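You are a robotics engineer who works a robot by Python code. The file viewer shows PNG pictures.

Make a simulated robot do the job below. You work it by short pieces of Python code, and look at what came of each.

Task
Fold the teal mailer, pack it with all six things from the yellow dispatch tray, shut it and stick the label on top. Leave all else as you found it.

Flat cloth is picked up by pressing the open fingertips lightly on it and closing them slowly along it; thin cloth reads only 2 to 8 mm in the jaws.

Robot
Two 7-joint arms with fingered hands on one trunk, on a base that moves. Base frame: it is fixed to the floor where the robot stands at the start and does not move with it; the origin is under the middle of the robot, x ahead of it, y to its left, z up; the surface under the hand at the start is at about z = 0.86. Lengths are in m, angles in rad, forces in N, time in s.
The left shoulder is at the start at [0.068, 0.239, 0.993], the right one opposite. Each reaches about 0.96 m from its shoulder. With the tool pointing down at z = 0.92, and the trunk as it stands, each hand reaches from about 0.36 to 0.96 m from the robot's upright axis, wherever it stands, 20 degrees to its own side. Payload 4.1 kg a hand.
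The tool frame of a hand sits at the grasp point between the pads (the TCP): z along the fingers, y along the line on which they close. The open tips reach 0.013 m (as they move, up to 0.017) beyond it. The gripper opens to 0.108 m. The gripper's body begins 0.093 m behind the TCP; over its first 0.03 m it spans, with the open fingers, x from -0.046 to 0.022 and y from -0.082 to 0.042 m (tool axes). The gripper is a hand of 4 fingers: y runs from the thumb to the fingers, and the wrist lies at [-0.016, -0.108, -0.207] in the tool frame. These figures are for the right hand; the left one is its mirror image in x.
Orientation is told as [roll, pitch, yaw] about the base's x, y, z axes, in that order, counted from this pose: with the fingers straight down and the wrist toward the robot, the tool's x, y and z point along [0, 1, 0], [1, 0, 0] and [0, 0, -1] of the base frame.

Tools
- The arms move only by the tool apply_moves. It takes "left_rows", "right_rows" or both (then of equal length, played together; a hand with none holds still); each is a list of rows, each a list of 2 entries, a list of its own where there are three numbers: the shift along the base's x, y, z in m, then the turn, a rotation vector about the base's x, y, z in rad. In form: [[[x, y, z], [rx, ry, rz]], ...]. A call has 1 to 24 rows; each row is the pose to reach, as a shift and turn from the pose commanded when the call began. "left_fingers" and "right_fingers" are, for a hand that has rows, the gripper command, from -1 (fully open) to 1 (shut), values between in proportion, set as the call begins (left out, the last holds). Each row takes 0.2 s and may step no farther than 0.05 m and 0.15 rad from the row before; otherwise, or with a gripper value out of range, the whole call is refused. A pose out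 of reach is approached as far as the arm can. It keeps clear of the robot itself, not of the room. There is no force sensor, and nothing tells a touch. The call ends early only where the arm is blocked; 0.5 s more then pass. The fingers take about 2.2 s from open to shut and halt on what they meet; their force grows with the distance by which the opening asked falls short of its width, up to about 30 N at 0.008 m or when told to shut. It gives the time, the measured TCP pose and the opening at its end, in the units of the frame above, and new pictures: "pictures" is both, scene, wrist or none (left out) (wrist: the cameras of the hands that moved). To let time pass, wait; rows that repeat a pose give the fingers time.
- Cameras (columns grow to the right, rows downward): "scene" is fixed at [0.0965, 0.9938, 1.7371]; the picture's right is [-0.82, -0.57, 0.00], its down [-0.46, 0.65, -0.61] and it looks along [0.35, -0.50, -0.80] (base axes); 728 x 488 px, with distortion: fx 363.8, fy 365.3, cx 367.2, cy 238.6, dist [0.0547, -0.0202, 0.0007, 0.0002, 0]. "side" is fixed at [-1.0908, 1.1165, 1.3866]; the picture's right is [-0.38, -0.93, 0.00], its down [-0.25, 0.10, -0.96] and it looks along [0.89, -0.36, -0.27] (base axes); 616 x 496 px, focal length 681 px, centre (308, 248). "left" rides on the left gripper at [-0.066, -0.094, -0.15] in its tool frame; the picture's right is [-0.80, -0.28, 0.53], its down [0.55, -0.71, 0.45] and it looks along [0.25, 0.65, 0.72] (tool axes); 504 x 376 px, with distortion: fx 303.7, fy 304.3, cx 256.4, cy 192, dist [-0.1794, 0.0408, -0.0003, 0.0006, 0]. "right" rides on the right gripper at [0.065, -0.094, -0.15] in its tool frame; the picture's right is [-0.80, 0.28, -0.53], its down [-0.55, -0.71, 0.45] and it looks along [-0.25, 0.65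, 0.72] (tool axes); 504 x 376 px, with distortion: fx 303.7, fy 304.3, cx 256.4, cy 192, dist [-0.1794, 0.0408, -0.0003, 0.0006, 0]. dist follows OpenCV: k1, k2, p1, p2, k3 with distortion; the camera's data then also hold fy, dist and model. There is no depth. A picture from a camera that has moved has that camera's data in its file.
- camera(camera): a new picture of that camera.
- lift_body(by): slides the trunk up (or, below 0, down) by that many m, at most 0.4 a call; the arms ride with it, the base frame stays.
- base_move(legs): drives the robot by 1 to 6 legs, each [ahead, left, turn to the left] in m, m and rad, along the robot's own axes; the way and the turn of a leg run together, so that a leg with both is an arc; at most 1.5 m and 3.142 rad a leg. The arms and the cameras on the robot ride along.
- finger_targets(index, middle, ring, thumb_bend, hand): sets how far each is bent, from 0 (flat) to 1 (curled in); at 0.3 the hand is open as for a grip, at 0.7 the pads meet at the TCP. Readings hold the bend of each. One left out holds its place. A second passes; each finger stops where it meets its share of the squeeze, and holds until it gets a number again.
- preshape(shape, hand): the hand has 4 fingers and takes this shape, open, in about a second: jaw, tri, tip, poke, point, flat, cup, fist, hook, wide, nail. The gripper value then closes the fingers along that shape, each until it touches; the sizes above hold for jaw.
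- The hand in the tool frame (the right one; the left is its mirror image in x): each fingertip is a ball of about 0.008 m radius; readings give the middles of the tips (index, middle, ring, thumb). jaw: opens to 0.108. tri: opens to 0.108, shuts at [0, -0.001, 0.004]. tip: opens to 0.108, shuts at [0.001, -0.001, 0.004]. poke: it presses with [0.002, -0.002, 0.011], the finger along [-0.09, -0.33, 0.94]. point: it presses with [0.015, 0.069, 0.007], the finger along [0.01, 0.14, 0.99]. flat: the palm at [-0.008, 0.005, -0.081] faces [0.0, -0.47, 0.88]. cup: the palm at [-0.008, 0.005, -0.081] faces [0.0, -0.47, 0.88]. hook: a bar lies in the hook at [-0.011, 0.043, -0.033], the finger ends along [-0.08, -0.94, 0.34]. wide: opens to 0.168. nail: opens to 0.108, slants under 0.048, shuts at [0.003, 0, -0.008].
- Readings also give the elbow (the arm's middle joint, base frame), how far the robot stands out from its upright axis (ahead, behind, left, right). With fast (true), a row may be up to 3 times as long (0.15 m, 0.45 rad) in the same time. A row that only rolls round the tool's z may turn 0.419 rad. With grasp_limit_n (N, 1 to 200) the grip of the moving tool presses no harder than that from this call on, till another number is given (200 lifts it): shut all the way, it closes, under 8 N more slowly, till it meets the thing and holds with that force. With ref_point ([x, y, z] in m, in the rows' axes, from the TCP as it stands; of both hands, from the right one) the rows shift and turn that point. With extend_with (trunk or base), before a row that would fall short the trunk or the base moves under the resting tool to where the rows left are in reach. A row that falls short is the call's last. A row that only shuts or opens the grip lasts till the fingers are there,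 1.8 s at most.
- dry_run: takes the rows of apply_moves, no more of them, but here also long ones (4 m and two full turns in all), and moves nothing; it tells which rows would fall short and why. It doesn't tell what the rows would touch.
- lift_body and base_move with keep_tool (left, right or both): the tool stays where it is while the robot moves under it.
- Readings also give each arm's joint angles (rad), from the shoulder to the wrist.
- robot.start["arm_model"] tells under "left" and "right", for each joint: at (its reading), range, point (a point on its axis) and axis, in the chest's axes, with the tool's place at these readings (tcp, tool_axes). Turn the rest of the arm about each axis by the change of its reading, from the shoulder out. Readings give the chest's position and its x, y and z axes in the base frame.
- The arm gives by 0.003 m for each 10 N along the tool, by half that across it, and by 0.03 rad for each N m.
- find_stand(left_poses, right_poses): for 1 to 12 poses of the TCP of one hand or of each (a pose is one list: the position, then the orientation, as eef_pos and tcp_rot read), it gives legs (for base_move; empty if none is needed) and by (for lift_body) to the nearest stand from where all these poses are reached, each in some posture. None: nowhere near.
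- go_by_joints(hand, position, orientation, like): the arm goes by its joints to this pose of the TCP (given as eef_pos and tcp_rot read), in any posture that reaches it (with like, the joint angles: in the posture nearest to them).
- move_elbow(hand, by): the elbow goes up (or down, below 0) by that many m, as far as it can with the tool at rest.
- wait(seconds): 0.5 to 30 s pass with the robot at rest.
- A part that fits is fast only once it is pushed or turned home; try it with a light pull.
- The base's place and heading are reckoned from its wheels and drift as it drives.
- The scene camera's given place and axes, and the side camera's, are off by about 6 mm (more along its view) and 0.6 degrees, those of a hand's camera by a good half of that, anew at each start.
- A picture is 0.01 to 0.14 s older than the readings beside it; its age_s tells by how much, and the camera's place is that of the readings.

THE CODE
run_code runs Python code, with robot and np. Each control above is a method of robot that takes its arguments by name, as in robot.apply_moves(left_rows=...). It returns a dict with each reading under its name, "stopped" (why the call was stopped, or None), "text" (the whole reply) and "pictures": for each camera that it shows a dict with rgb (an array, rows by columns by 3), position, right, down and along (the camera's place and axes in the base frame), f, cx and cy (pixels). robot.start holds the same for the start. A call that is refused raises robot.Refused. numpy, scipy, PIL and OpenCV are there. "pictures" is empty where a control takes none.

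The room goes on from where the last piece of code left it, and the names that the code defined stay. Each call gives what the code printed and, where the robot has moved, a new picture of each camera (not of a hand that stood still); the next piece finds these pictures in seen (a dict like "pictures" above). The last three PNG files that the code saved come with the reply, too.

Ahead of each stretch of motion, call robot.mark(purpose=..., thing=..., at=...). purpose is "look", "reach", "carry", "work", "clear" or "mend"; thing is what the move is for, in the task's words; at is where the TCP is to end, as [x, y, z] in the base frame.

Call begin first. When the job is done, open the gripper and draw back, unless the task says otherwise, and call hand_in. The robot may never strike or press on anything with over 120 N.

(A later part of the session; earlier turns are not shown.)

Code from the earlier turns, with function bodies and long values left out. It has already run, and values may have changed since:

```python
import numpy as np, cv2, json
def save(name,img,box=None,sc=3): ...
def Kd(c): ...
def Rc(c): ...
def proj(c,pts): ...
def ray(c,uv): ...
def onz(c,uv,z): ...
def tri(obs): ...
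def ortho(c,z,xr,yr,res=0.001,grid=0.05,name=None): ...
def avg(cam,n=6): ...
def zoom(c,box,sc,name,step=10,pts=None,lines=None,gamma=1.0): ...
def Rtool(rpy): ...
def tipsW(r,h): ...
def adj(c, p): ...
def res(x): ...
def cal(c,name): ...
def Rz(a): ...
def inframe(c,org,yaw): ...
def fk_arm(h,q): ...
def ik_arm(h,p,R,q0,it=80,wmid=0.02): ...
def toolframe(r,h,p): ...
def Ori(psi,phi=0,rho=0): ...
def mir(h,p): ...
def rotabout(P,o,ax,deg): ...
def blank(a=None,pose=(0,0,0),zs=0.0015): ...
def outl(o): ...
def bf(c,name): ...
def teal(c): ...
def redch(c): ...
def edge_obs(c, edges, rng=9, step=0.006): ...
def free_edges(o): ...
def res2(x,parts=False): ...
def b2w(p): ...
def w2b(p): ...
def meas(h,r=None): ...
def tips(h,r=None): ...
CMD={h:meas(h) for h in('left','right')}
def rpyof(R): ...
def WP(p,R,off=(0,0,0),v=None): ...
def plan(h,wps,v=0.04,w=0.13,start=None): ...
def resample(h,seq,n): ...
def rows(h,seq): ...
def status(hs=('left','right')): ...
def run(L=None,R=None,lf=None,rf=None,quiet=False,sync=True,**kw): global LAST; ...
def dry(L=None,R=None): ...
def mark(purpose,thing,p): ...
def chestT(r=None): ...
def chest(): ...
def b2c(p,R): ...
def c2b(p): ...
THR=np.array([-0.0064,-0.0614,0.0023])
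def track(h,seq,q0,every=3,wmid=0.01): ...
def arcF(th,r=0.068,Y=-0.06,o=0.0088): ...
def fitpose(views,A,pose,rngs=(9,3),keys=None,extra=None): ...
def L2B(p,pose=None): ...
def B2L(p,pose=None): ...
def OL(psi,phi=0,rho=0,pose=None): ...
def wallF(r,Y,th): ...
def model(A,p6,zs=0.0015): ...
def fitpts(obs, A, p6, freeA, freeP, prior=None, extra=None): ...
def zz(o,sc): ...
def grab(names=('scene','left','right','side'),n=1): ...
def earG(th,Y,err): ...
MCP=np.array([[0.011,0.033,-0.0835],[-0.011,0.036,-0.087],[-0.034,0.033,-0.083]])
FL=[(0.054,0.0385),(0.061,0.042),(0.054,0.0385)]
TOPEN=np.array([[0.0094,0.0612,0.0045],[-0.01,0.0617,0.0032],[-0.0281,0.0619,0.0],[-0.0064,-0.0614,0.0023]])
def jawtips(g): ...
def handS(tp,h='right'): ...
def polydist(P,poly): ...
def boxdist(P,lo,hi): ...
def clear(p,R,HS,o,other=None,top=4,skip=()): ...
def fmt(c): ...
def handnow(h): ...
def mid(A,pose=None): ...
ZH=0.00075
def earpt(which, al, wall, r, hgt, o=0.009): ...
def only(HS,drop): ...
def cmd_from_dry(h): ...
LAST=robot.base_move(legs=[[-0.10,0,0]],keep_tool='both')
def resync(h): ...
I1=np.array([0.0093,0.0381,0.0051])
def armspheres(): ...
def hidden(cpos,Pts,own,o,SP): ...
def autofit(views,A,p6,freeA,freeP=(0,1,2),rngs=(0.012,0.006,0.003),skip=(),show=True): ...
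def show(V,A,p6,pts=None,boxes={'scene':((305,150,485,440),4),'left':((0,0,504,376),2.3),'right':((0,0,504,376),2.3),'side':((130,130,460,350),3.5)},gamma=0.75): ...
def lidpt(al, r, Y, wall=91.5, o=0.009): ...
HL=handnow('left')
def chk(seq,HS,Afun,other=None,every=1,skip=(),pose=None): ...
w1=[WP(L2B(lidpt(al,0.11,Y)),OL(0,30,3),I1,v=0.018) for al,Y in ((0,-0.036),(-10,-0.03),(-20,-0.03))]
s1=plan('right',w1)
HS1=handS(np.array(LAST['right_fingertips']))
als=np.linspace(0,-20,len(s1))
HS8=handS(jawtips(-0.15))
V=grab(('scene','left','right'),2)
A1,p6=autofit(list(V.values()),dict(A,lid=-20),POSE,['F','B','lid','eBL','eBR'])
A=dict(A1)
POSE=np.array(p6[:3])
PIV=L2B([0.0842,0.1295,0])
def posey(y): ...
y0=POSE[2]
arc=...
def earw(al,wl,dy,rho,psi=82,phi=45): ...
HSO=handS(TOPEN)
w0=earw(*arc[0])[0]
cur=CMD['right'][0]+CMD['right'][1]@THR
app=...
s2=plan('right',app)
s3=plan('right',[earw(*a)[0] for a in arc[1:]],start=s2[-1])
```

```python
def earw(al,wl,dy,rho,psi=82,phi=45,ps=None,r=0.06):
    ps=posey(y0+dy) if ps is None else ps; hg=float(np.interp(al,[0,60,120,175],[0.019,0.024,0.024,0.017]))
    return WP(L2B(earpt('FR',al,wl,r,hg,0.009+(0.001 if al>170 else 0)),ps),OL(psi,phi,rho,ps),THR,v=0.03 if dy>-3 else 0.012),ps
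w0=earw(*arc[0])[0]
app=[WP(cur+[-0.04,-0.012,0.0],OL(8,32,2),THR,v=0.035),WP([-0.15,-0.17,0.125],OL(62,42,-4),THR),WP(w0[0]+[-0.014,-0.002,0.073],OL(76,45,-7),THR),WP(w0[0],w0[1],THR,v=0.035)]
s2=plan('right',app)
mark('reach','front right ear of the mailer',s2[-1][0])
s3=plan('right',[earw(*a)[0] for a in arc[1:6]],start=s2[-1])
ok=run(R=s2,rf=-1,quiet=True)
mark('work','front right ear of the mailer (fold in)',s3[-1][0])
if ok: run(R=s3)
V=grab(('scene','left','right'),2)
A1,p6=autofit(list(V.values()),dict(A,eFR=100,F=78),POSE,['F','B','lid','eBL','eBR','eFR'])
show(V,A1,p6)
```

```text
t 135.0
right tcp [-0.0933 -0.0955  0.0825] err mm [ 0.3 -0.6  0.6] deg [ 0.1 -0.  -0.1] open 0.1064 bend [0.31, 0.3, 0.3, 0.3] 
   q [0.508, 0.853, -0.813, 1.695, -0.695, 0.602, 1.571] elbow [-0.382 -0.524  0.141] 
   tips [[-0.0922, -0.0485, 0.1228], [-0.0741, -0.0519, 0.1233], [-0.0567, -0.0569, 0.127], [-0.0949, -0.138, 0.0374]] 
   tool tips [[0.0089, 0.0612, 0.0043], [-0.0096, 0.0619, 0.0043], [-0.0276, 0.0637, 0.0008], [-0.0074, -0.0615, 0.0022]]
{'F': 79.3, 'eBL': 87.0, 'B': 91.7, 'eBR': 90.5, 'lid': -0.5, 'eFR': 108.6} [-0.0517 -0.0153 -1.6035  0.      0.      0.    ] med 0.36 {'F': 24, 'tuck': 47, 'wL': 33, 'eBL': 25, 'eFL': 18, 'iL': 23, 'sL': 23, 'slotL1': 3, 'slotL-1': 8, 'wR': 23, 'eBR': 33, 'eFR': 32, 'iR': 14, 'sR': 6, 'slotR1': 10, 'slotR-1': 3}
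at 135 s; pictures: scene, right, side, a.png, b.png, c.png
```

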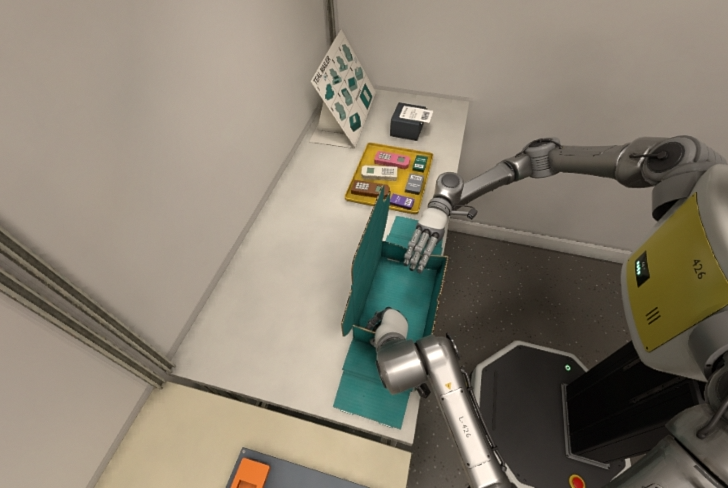

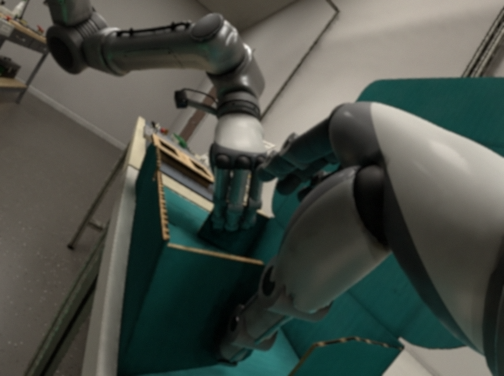

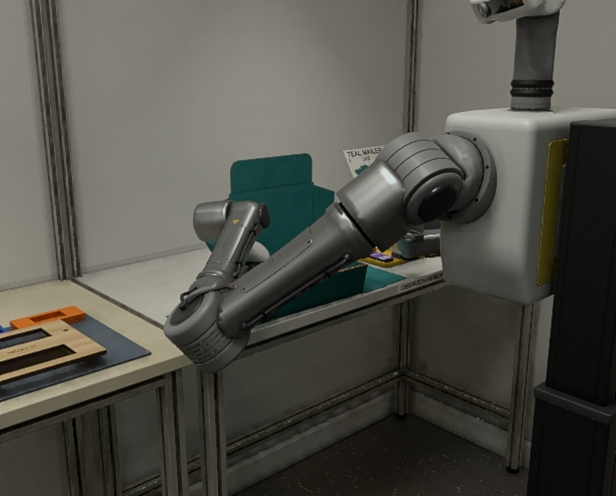

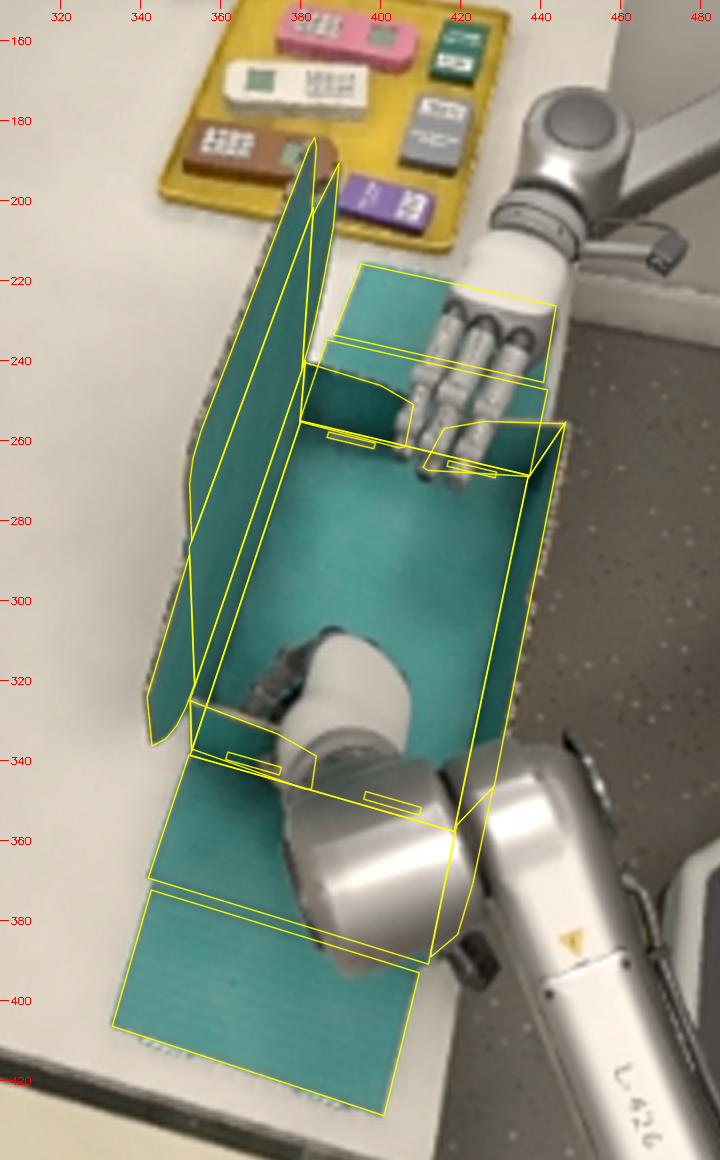

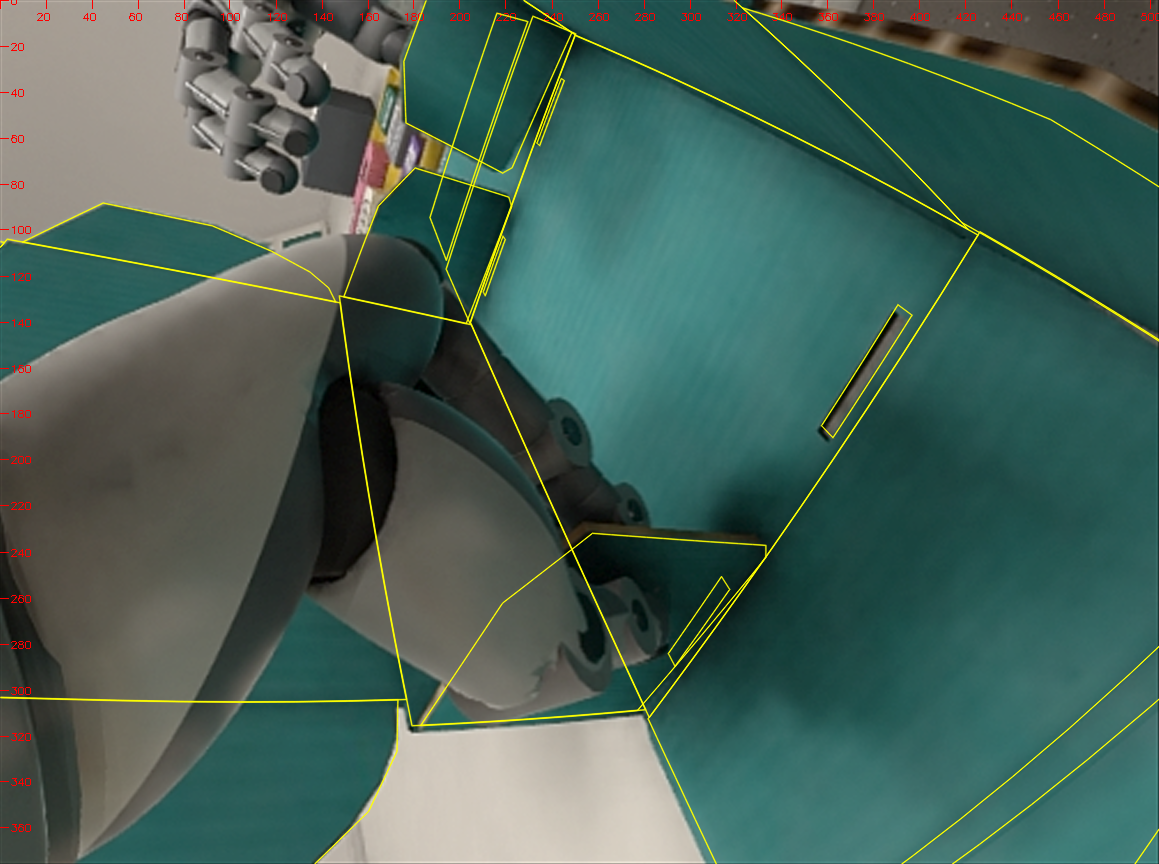

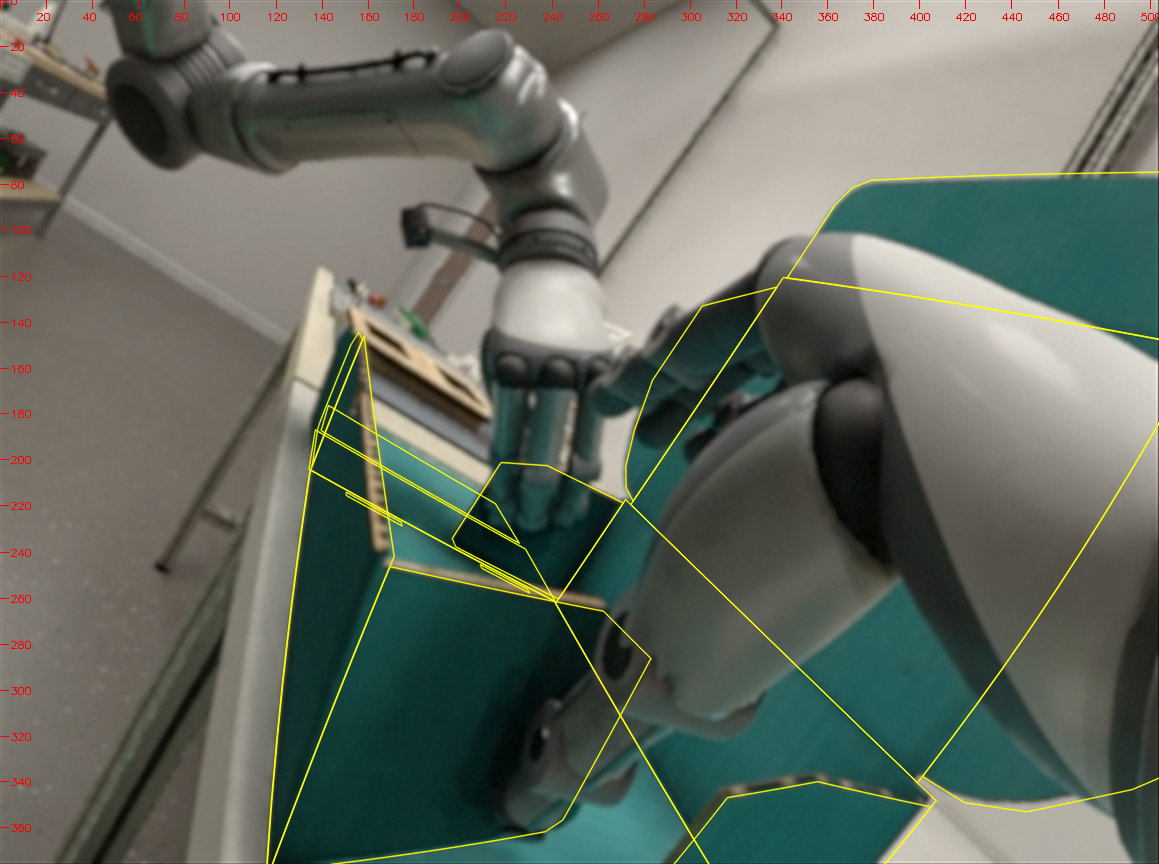

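```python
A=dict(A1); POSE=np.array(p6[:3]); PIV=L2B([0.0842,0.1295,0]); y0=POSE[2]
print(B2L(tips('right')[3]))
arc2=[(130,77,0,3),(152,75,-0.3,5),(170,74,-1.2,7),(178,72,-3.1,8),(178,71,-5.6,9),(178,71,-7.9,10)]
ws=[]
for al,wl,dy,rho in arc2:
    w,ps=earw(al,wl,dy,rho,r=0.058); ws.append(w); p=w[0]-w[1]@w[2]
    print(al,w[0].round(3),fmt(clear(p,w[1],HSO,mid(dict(A,F=wl,eFR=al),ps),HL,top=6)))
s4=plan('right',ws); print(len(s4))
mark('work','front right ear of the mailer (crease it, draw the corner over the bench edge)',s4[-1][0])
run(R=s4)
V=grab(('scene','left','right'),2)
A1,p6=autofit(list(V.values()),dict(A,eFR=175,F=72),posey(y0-7),['F','B','lid','eBL','eBR','eFR'])
show(V,A1,p6)
```

```text
[-0.0398 -0.1239  0.0374]
130 [-0.095 -0.113  0.034] eFR/thT:0 base/thT:25 table/thT:26 F/thB:35 sR/thT:39 eBR/thP:40
152 [-0.11  -0.095  0.029] eFR/thT:0 base/thT:20 table/thT:21 F/thB:24 sR/thD:48 eBR/thB:58
170 [-0.129 -0.084  0.023] eFR/thT:0 F/thP:10 base/thT:13 table/thT:15 sR/thP:51 hand/ringT:65
178 [-0.142 -0.076  0.021] eFR/thT:1 F/thT:3 base/thT:11 table/thT:13 sR/thP:51 hand/ringT:61
178 [-0.15  -0.068  0.021] eFR/thT:1 F/thT:3 base/thT:11 table/thT:13 sR/thP:51 hand/ringT:56
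178 [-0.157 -0.06   0.021] eFR/thT:1 F/thT:3 base/thT:11 table/thT:14 sR/thP:51 hand/ringT:52
7
t 137.1
right tcp [-0.149 -0.019  0.065] err mm [ 1.8  0.  -1.6] deg [-0.2 -0.3  0.4] open 0.1047 bend [0.31, 0.3, 0.3, 0.3] 
   q [0.527, 0.78, -0.951, 1.792, -0.777, 0.454, 1.717] elbow [-0.374 -0.508  0.122] 
   tips [[-0.145, 0.0271, 0.1062], [-0.1268, 0.0244, 0.1045], [-0.1089, 0.02, 0.1061], [-0.1551, -0.06, 0.0203]] 
   tool tips [[0.0089, 0.0612, 0.0043], [-0.0096, 0.0619, 0.0043], [-0.0276, 0.0637, 0.0008], [-0.0064, -0.0606, 0.0017]]
{'F': 69.2, 'eBL': 87.5, 'B': 91.6, 'eBR': 90.7, 'lid': -0.3, 'eFR': 165.6} [ -0.0717  -0.0078 -10.3723   0.       0.       0.    ] med 0.39 {'F': 21, 'tuck': 44, 'wL': 30, 'eBL': 17, 'eFL': 3, 'iL': 27, 'sL': 24, 'slotL-1': 9, 'wR': 41, 'eBR': 40, 'eFR': 10, 'iR': 18, 'sR': 3, 'slotR1': 16, 'slotR-1': 3}
at 137 s; pictures: scene, right, side, a.png, b.png, c.png
```

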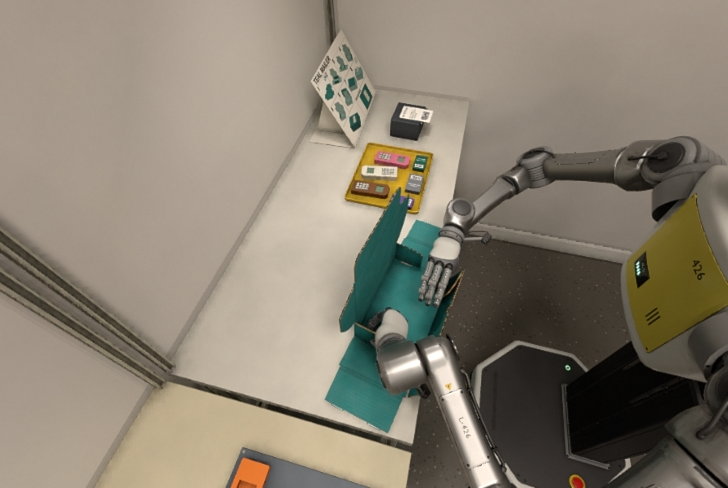

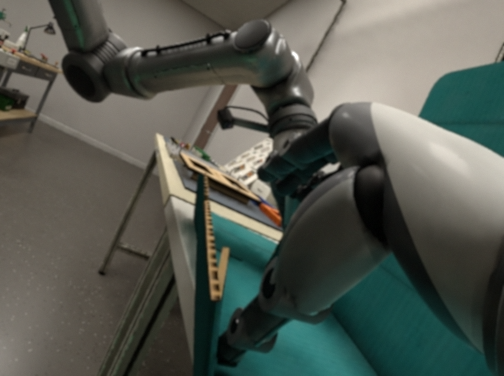

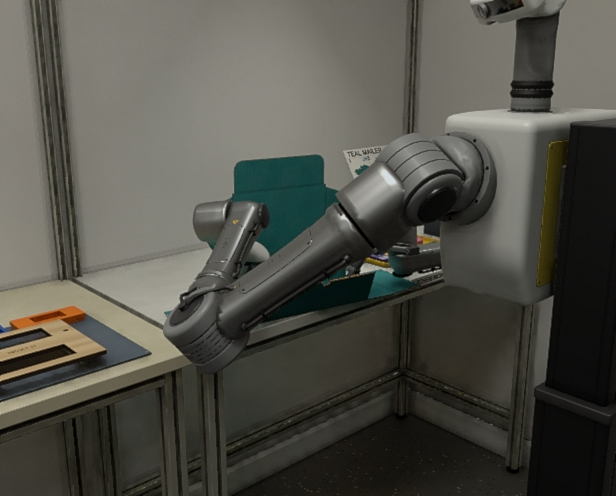

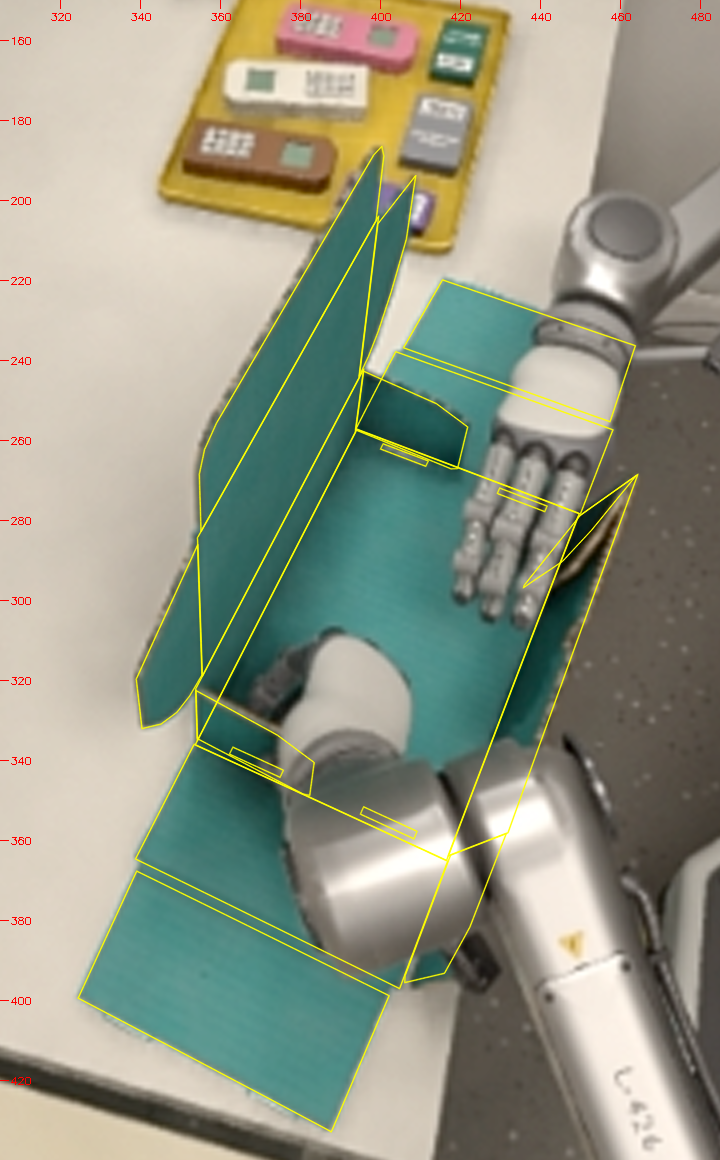

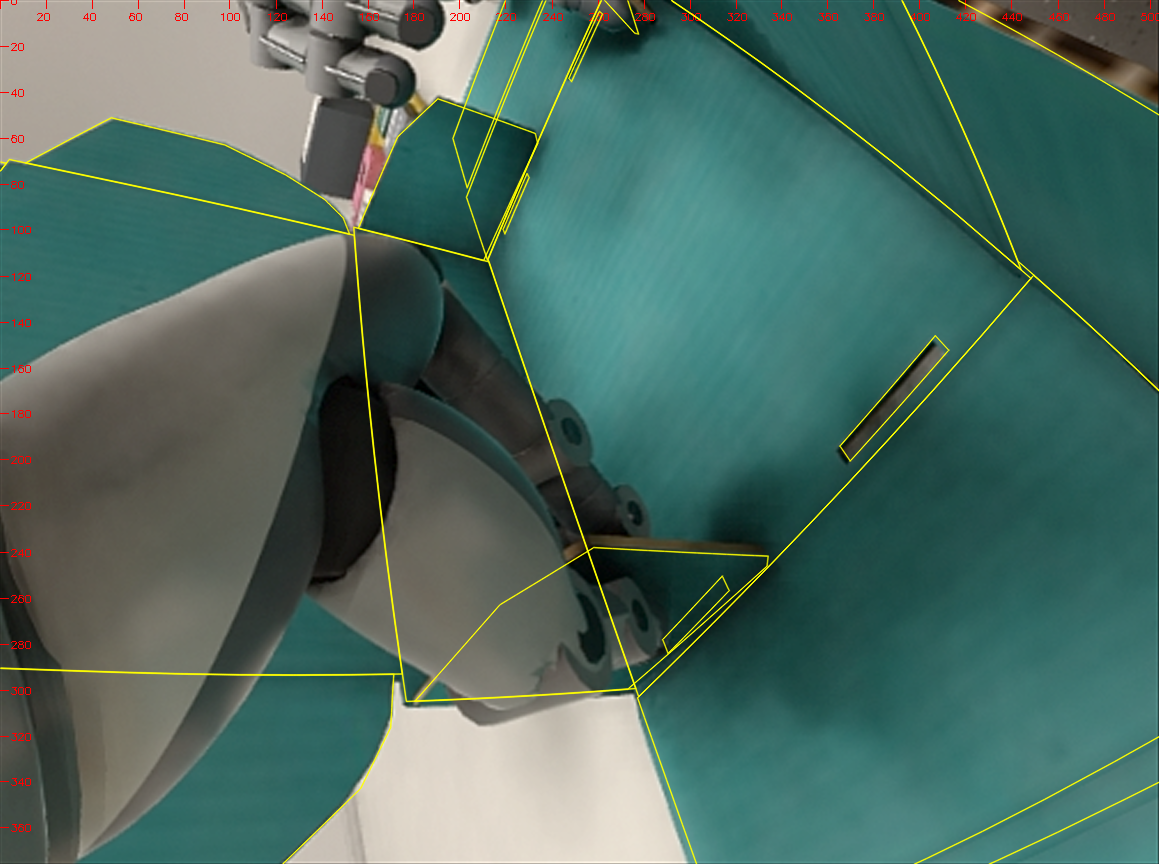

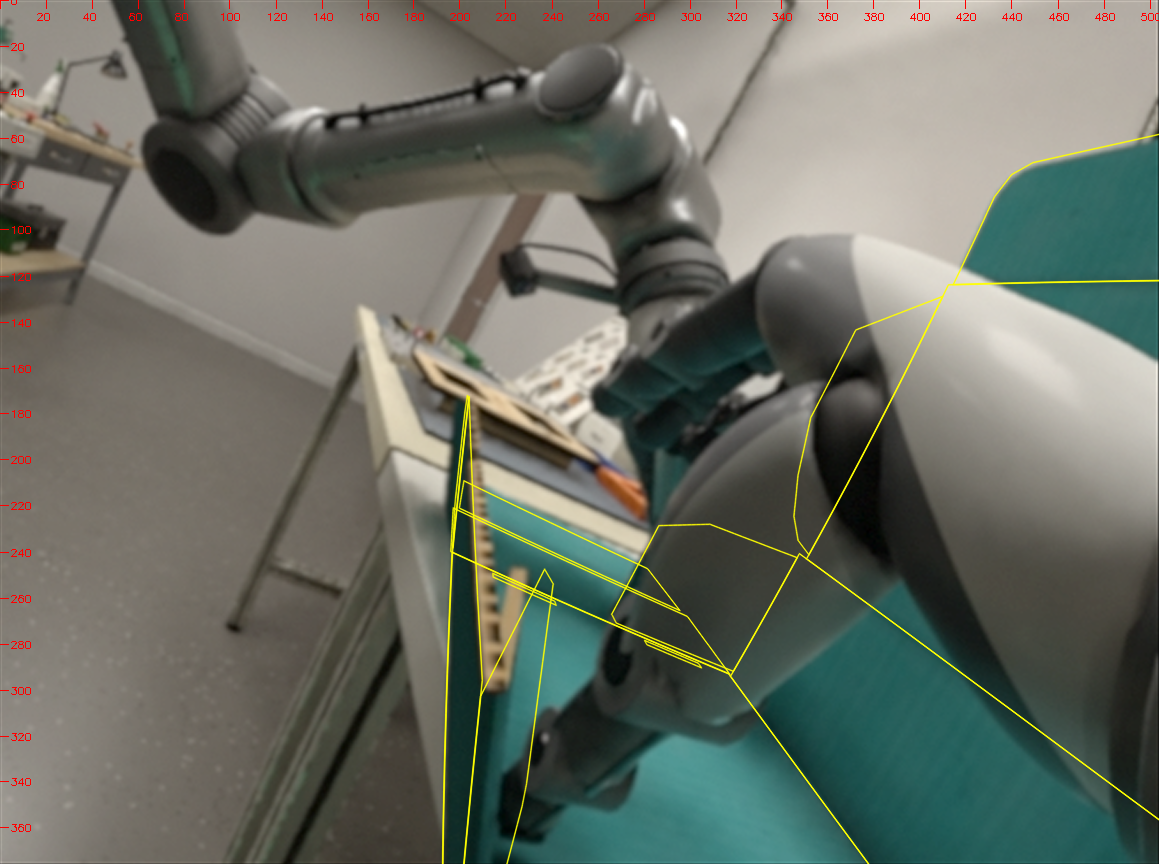

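```python
A=dict(A1); POSE=np.array(p6[:3]); A.update(F=77,eFR=92)
def sidept(sg,s,be,ri,X,o=0.009):
    # ball centre off the inner wall's outer (under) face; sg=+1 left, -1 right
    p=np.array([X,sg*(0.217+ri),ZH-o]); p=rotabout(p,np.array([0,sg*0.217,ZH]),[sg,0,0],be/2); p=rotabout(p,np.array([0,sg*0.211,ZH]),[sg,0,0],be/2)
    return rotabout(p,np.array([0,sg*0.1325,ZH]),[sg,0,0],s)
def outerpt(sg,s,r,X,o=0.009): return rotabout(np.array([X,sg*(0.1325+r),ZH-o]),np.array([0,sg*0.1325,ZH]),[sg,0,0],s)
G2=-0.15; T2=jawtips(G2); HS2=handS(T2); I2=T2[0]
def SA(s,be,n='R'): return {'s'+n:s,'s1'+n:be/2,'s2'+n:be/2}
lift=[(0,0,0.048,-0.064,40,88,0.02),(10,4,0.05,-0.062,42,85,0.011),(22,11,0.052,-0.058,48,80,0.009),(35,19,0.054,-0.050,57,74,0.009),(50,28,0.055,-0.040,68,68,0.009),(62,45,0.055,-0.030,79,63,0.009),(67,65,0.055,-0.024,87,59,0.009),(74,80,0.055,-0.022,90,54,0.009)]
def liftw(s,be,ri,X,psi,phi,o): return WP(L2B(sidept(-1,s,be,ri,X,o)),OL(psi,phi,0),I2,v=0.03)
for a in lift:
    w=liftw(*a); p=w[0]-w[1]@w[2]
    print(a[:2],w[0].round(3),'th',B2L(p+w[1]@T2[3]).round(3),fmt(clear(p,w[1],HS2,mid(dict(A,**SA(*a[:2]))),HL,top=6)))
cur=CMD['right'][0]+CMD['right'][1]@THR; print(cur,B2L(cur))
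w0=liftw(*lift[0])
out=[WP(L2B([-0.062,-0.074,0.055]),OL(82,45,6),THR,v=0.03),WP(L2B([-0.055,-0.09,0.105]),OL(80,47,2),THR,v=0.035)]
s5=plan('right',out)
app=[WP(L2B([-0.10,-0.17,0.165]),OL(64,58,0),I2),WP(L2B([-0.125,-0.25,0.07]),OL(48,76,0),I2),WP(w0[0]+Rz(np.radians(POSE[2]))@[-0.04,-0.012,-0.008],OL(40,88,0),I2),WP(w0[0]+[0,0,-0.008],w0[1],I2,v=0.025)]
s6=plan('right',app,start=s5[-1]); print(len(s5),len(s6))
chk(s5,HSO,dict(A,eFR=165),HL); chk(s6,HS2,A,HL); 
s7=plan('right',[liftw(*a) for a in lift[1:]],start=s6[-1]); print(len(s7))
dry(R=s5+s6); dry(R=(s5+s6+s7)[1::2])
```

```text
(0, 0) [-0.182 -0.257 -0.019] th [-0.059 -0.277 -0.096] iR/midM:-6 table/ringT:11 sR/idxT:49 tray/ringT:117 base/idxT:125 F/idxT:130
(10, 4) [-0.181 -0.259  0.017] th [-0.06  -0.281 -0.06 ] iR/midM:-5 table/ringT:16 sR/idxT:48 tray/ringT:112 base/idxT:127 eFR/idxT:129
(22, 11) [-0.175 -0.252  0.054] th [-0.059 -0.278 -0.022] iR/idxM:-3 table/thT:22 sR/idxT:50 tray/ringT:110 eFR/idxT:122 F/idxT:126
(35, 19) [-0.164 -0.235  0.088] th [-0.052 -0.266  0.015] iR/idxT:0 table/thT:18 sR/idxT:52 eFR/idxT:104 F/idxT:114 eBR/idxT:119
(50, 28) [-0.148 -0.203  0.118] th [-0.04  -0.238  0.047] iR/idxT:0 table/thT:39 sR/thT:48 eFR/idxT:77 wR/ringT:90 F/idxT:98
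(62, 45) [-0.13  -0.162  0.131] th [-0.025 -0.2    0.063] iR/idxT:0 sR/thT:23 table/wrist:51 eFR/idxT:53 wR/ringP:67 eBR/thT:69
(67, 65) [-0.119 -0.133  0.126] th [-0.014 -0.174  0.06 ] iR/idxT:0 sR/thT:6 eFR/thT:38 eBR/thT:40 table/wrist:51 wR/ringP:55
(74, 80) [-0.112 -0.108  0.114] th [-0.01  -0.153  0.052] sR/thT:-4 iR/idxT:0 eFR/thT:18 eBR/thT:19 wR/palm:43 table/thT:44
[-0.1575 -0.06    0.0207] [-0.075  -0.0668  0.0207]
4 13
0 [-0.145 -0.024  0.084] eFR/thT:-1 F/thP:14 base/thT:28 table/thT:30 hand/ringT:56
1 [-0.139 -0.028  0.101] eFR/thT:10 F/thP:24 base/thT:45 table/thT:47 hand/ringT:61
2 [-0.136 -0.037  0.126] eFR/thT:20 F/thD:33 base/thT:70 eBR/thT:72 table/thT:72
3 [-0.134 -0.047  0.152] eFR/thT:37 F/thT:46 eBR/thT:75 lid/palm:87 tuck/palm:88
0 [-0.153 -0.081  0.147] eFR/thT:32 F/thT:43 eBR/thT:85 lid/ringP:102 wR/palm:105
1 [-0.171 -0.114  0.143] eFR/thT:27 F/thT:34 eBR/thT:92 sR/thT:101 base/thT:102
2 [-0.19  -0.148  0.139] F/thT:49 eFR/thT:49 sR/thT:96 iR/thT:104 base/thT:106
3 [-0.208 -0.181  0.135] F/thT:78 eFR/thT:79 sR/thT:93 iR/thT:94 table/thT:112
4 [-0.218 -0.197  0.109] iR/thT:71 sR/thT:71 F/idxT:80 eFR/idxT:81 table/thT:97
5 [-0.227 -0.214  0.084] iR/thT:52 sR/thT:57 F/idxT:82 eFR/idxT:83 table/thT:88
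6 [-0.236 -0.23   0.059] iR/thT:41 sR/thT:56 table/thT:86 F/idxT:95 eFR/idxT:95
7 [-0.245 -0.246  0.034] iR/thT:42 sR/thT:68 table/thT:91 F/idxT:114 eFR/idxT:114
8 [-0.239 -0.254  0.   ] iR/ringT:33 sR/idxT:60 table/ringT:70 F/idxT:123 eFR/idxT:123
9 [-0.232 -0.263 -0.033] iR/ringT:5 sR/idxT:54 table/ringT:56 base/idxT:129 eFR/idxT:132
10 [-0.225 -0.271 -0.066] iR/midM:21 table/ringT:52 sR/idxT:65 base/idxT:140 F/idxT:143
11 [-0.204 -0.269 -0.066] iR/midM:8 table/ringT:31 sR/idxT:57 base/idxT:133 F/idxT:135
12 [-0.183 -0.267 -0.066] iR/midP:-2 table/ringT:11 sR/idxT:52 tray/ringT:118 base/idxT:127
13
every row is in reach
right fingertips at the last pose, as now bent (base frame): [[0.258, 0.305, 0.855], [0.273, 0.293, 0.856], [0.285, 0.279, 0.857], [0.266, 0.29, 0.733]]
every row is in reach
right fingertips at the last pose, as now bent (base frame): [[0.27, 0.48, 0.992], [0.289, 0.484, 0.993], [0.307, 0.485, 0.996], [0.298, 0.411, 0.895]]
at 137 s; pictures: scene, side
```

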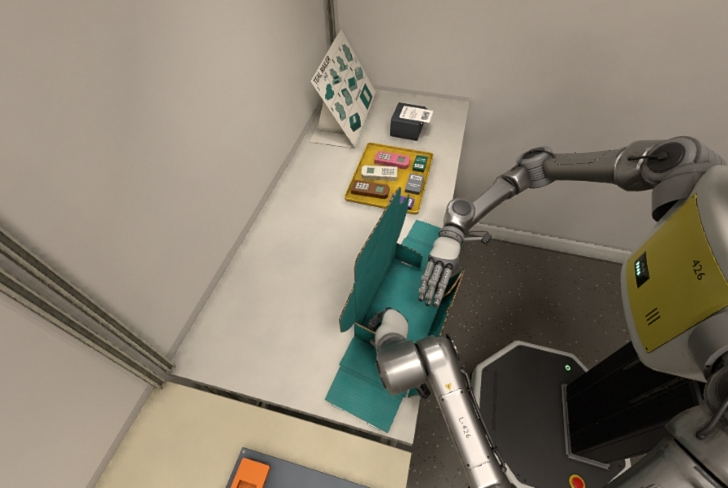

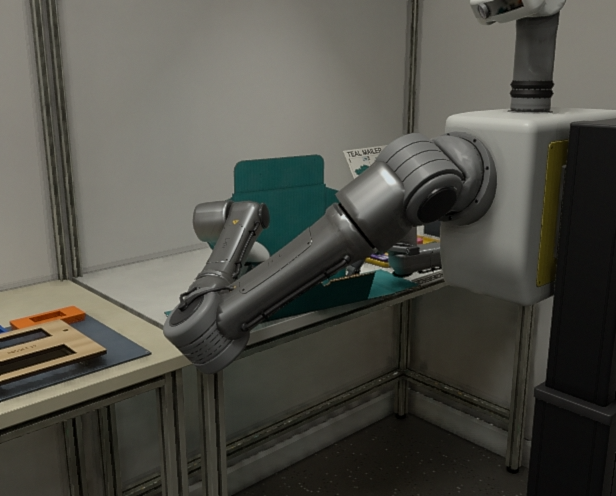

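```python
mark('clear','front right ear of the mailer',s5[-1][0])
run(R=s5,quiet=True)
mark('reach','right side wall of the mailer',s6[-1][0])
run(R=s6[:4],rf=G2)
V=grab(('scene','left','right'),2)
A1,p6=autofit(list(V.values()),dict(A,eFR=95,F=76),POSE,['F','B','lid','eBL','eBR','eFR'])
show(V,A1,p6)
```

```text
t 140.1
right tcp [-0.2095 -0.1828  0.1338] err mm [-1.1 -1.7 -0.8] deg [ 0.1  0.  -0.1] open 0.0615 bend [0.47, 0.46, 0.47, 0.47] 
   q [-0.19, 0.833, -0.34, 2.208, -0.792, 0.316, 1.499] elbow [-0.616 -0.548  0.092] 
   tips [[-0.2013, -0.1578, 0.1636], [-0.1874, -0.1691, 0.1653], [-0.1738, -0.1817, 0.1666], [-0.2153, -0.199, 0.1008]] 
   tool tips [[0.0083, 0.0385, 0.0054], [-0.0096, 0.0395, 0.0038], [-0.028, 0.0396, 0.0014], [-0.005, -0.0367, 0.0035]]
{'F': 69.0, 'eBL': 87.9, 'B': 91.6, 'eBR': 88.8, 'lid': -0.1, 'eFR': 93.2} [ -0.0707  -0.0079 -10.3618   0.       0.       0.    ] med 0.45 {'F': 47, 'tuck': 48, 'wL': 49, 'eBL': 20, 'eFL': 25, 'iL': 31, 'sL': 22, 'slotL1': 1, 'slotL-1': 8, 'wR': 44, 'eBR': 45, 'eFR': 54, 'iR': 27, 'sR': 6, 'slotR1': 15, 'slotR-1': 19}
at 140 s; pictures: scene, right, side, a.png, b.png, c.png
```

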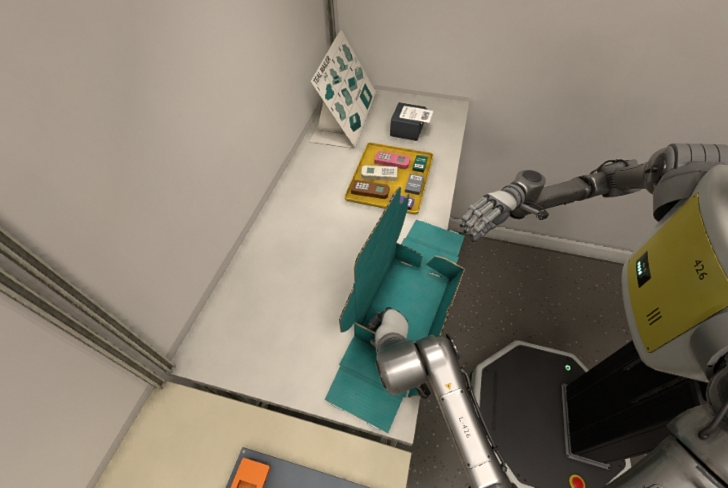

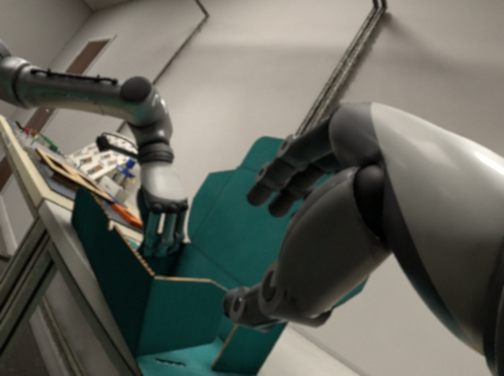

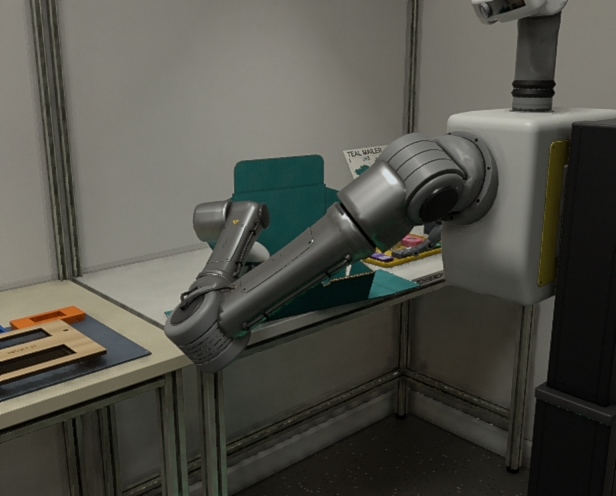

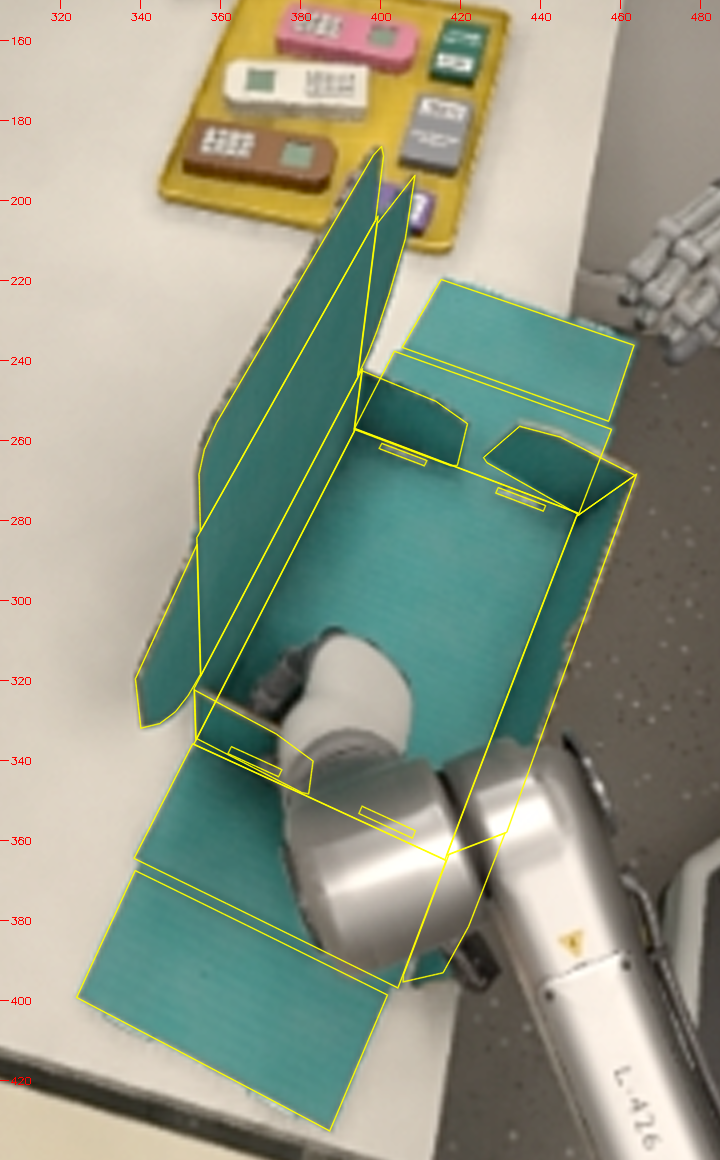

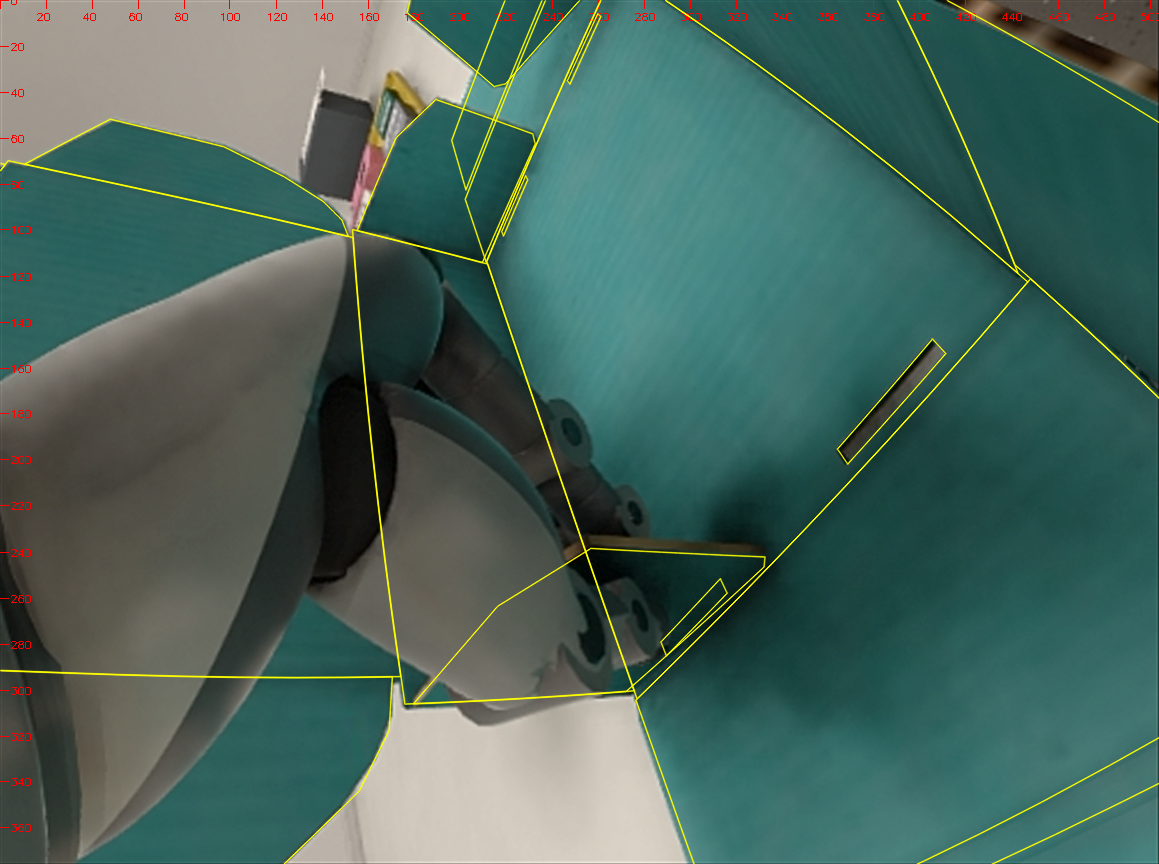

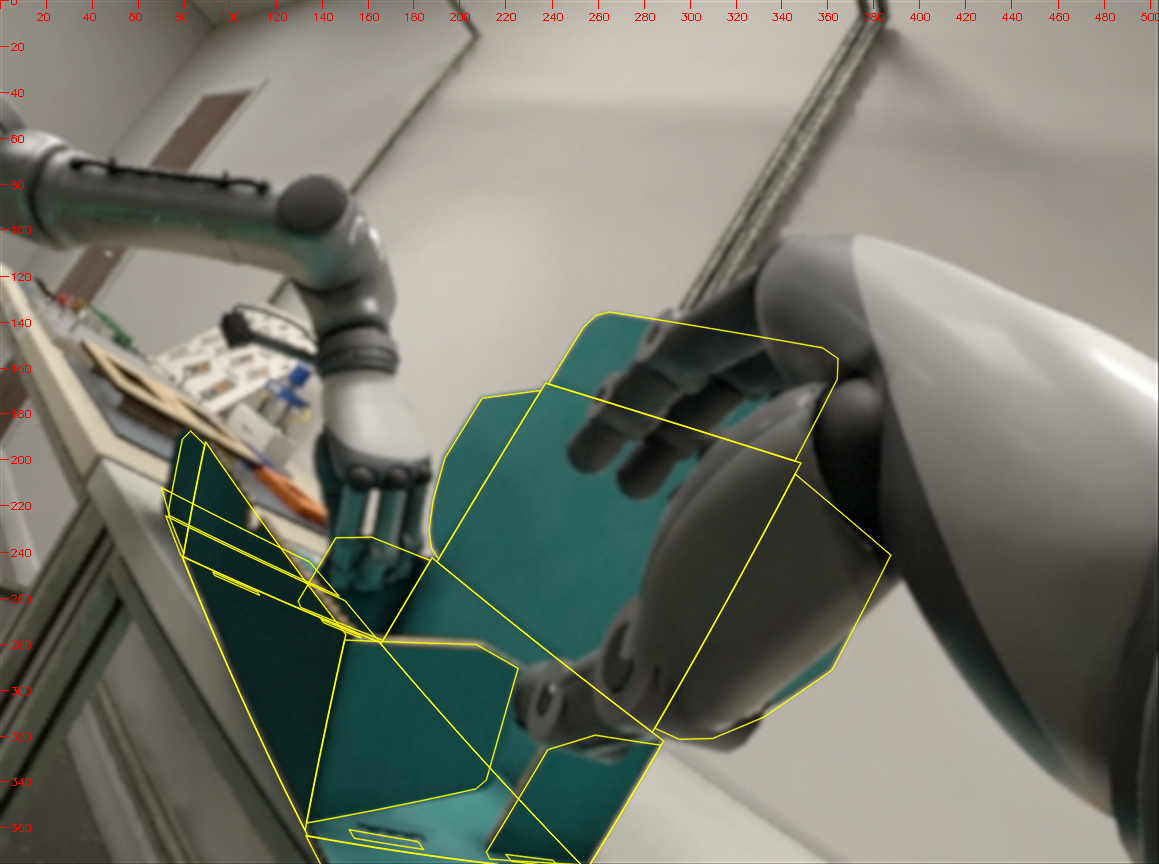

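```python
A=dict(A1); POSE=np.array(p6[:3])
TH2=T2[3]
wn=[WP(L2B(arcF(60,0.064,-0.10)),OL(55,62),TH2),WP(L2B(arcF(75,0.064,-0.09)),OL(52,63),TH2,v=0.02),WP(L2B(arcF(92,0.064,-0.088)),OL(50,64),TH2,v=0.012)]
sa=plan('right',wn)
wb=[WP(L2B(arcF(66,0.062,-0.095)),OL(49,66),TH2,v=0.018),WP(L2B([-0.142,-0.245,0.06]),OL(44,78,0),I2)]
sb=plan('right',wb,start=sa[-1]); print(len(sa),len(sb))
chk(sa,HS2,A,HL); chk(sb,HS2,dict(A,F=77),HL); dry(R=sa+sb)
```

```text
7 7
0 [-0.207 -0.153  0.123] F/thT:49 eFR/thT:49 sR/thT:83 iR/thT:90 base/thT:97
1 [-0.205 -0.126  0.111] F/thT:19 eFR/thT:19 sR/thT:73 base/thT:77 table/thT:91
2 [-0.204 -0.098  0.099] F/thT:2 eFR/thT:2 sR/thT:64 base/thT:64 table/thT:81
3 [-0.202 -0.07   0.087] F/thT:10 eFR/thP:21 base/thT:56 sR/thT:63 table/thT:72
4 [-0.186 -0.064  0.096] F/thT:-7 eFR/thP:16 base/thT:56 table/thT:67 sR/thT:68
5 [-0.177 -0.065  0.098] F/thP:-9 eFR/thP:13 base/thT:55 table/thT:64 sR/thT:68
6 [-0.167 -0.066  0.101] F/thP:-7 eFR/thP:11 base/thT:56 table/thT:62 sR/thT:70
0 [-0.181 -0.067  0.096] F/thT:-3 eFR/thP:20 base/thT:53 table/thT:64 sR/thT:65
1 [-0.196 -0.069  0.09 ] F/thT:12 eFR/thP:28 base/thT:54 sR/thT:64 table/thT:68
2 [-0.209 -0.102  0.077] F/thT:21 eFR/thT:21 sR/thT:46 base/thT:47 table/thT:69
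3 [-0.222 -0.136  0.063] F/idxT:20 eFR/idxT:22 sR/thT:42 base/thT:51 iR/thT:68
4 [-0.234 -0.17   0.05 ] F/idxT:42 eFR/idxT:42 sR/thT:42 iR/thT:50 base/thT:74
5 [-0.247 -0.203  0.036] sR/thT:51 iR/thT:51 F/idxT:77 eFR/idxT:77 table/thT:93
6 [-0.26  -0.237  0.023] iR/thT:60 sR/thT:75 table/ringT:100 F/idxT:114 eFR/idxT:114
every row is in reach
right fingertips at the last pose, as now bent (base frame): [[0.18, 0.311, 0.919], [0.194, 0.3, 0.922], [0.207, 0.287, 0.922], [0.179, 0.29, 0.846]]
at 140 s; pictures: scene, side
```

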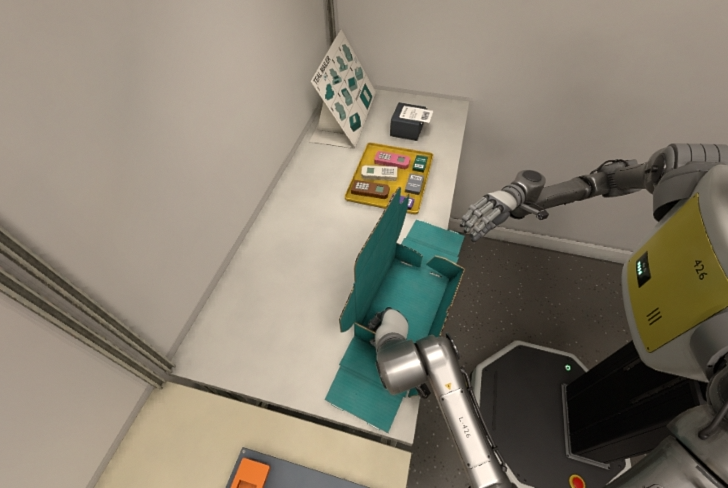

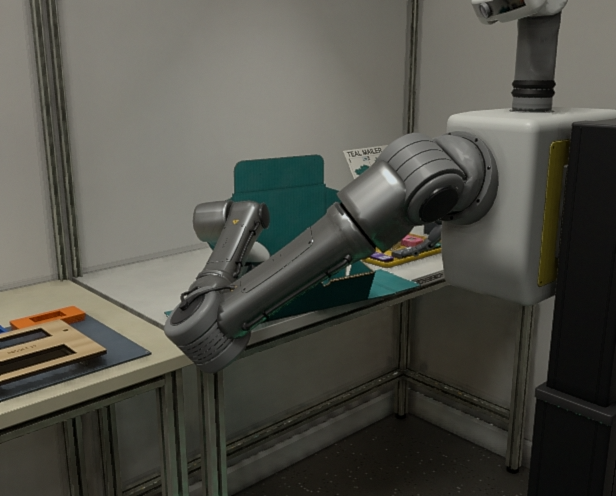

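```python
wn=[WP(L2B([-0.132,-0.125,0.06]),OL(56,62),TH2),WP(L2B(arcF(64,0.064,-0.098)),OL(53,63),TH2,v=0.04),WP(L2B(arcF(77,0.064,-0.092)),OL(51,63),TH2,v=0.02),WP(L2B(arcF(93,0.064,-0.09)),OL(50,64),TH2,v=0.01)]
sa=plan('right',wn); sb=plan('right',wb,start=sa[-1])
chk(sa[:5],HS2,A,HL)
mark('mend','front wall of the mailer (press upright again)',sa[-1][0])
run(R=sa,quiet=True)
Vn=grab(('scene','left','right'),1)
mark('reach','right side wall of the mailer',s6[-1][0])
run(R=sb)
An,pn=autofit(list(Vn.values()),dict(A,F=90),POSE,['F','B','eBR','eFR'])
V=grab(('scene','left','right'),2)
A1,p6=autofit(list(V.values()),dict(A,F=76),pn[:3],['F','B','lid','eBL','eBR','eFR'])
show(V,A1,p6)
```

```text
0 [-0.211 -0.152  0.122] F/thT:47 eFR/thT:48 sR/thT:83 iR/thT:90 base/thT:97
1 [-0.213 -0.122  0.108] F/thT:19 eFR/thT:19 sR/thT:74 base/thT:77 table/thT:94
2 [-0.215 -0.093  0.095] F/thT:15 eFR/thT:15 sR/thT:67 base/thT:67 table/thT:87
3 [-0.198 -0.07   0.09 ] F/thT:6 eFR/thP:19 base/thT:56 sR/thT:64 table/thT:71
4 [-0.184 -0.066  0.097] F/thT:-9 eFR/thP:14 base/thT:56 table/thT:67 sR/thT:67
t 144.0
right tcp [-0.2592 -0.2377  0.0234] err mm [ 0.9 -0.8  0.2] deg [-0.  -0.1 -0.1] open 0.0616 bend [0.47, 0.47, 0.47, 0.47] 
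   q [-0.557, 0.23, -0.164, 1.923, -0.492, 0.824, 0.709] elbow [-0.765 -0.342  0.027] 
   tips [[-0.2527, -0.2234, 0.0599], [-0.2435, -0.2384, 0.0609], [-0.2362, -0.2567, 0.0605], [-0.261, -0.2438, -0.0159]] 
   tool tips [[0.0083, 0.0385, 0.0054], [-0.0093, 0.0393, 0.0047], [-0.0286, 0.0381, 0.0008], [-0.0041, -0.0394, 0.0034]]
{'F': 91.5, 'eBL': 87.9, 'B': 91.5, 'eBR': 90.4, 'lid': -0.1, 'eFR': 92.1} [-0.0697 -0.0092 -9.4791  0.      0.      0.    ] med 0.36 {'F': 21, 'tuck': 52, 'wL': 42, 'eBL': 17, 'eFL': 26, 'iL': 29, 'sL': 28, 'slotL-1': 8, 'wR': 43, 'eBR': 44, 'eFR': 32, 'iR': 22, 'sR': 3, 'slotR1': 12, 'slotR-1': 14}
{'F': 82.6, 'eBL': 87.5, 'B': 91.6, 'eBR': 89.7, 'lid': -0.4, 'eFR': 94.1} [-0.0694 -0.0092 -9.554   0.      0.      0.    ] med 0.4 {'F': 21, 'tuck': 73, 'wL': 41, 'eBL': 17, 'eFL': 10, 'iL': 22, 'sL': 15, 'slotL-1': 8, 'wR': 40, 'eBR': 48, 'eFR': 42, 'iR': 28, 'sR': 11, 'slotR1': 13, 'slotR-1': 11}
at 144 s; pictures: scene, right, side, a.png, b.png, c.png
```

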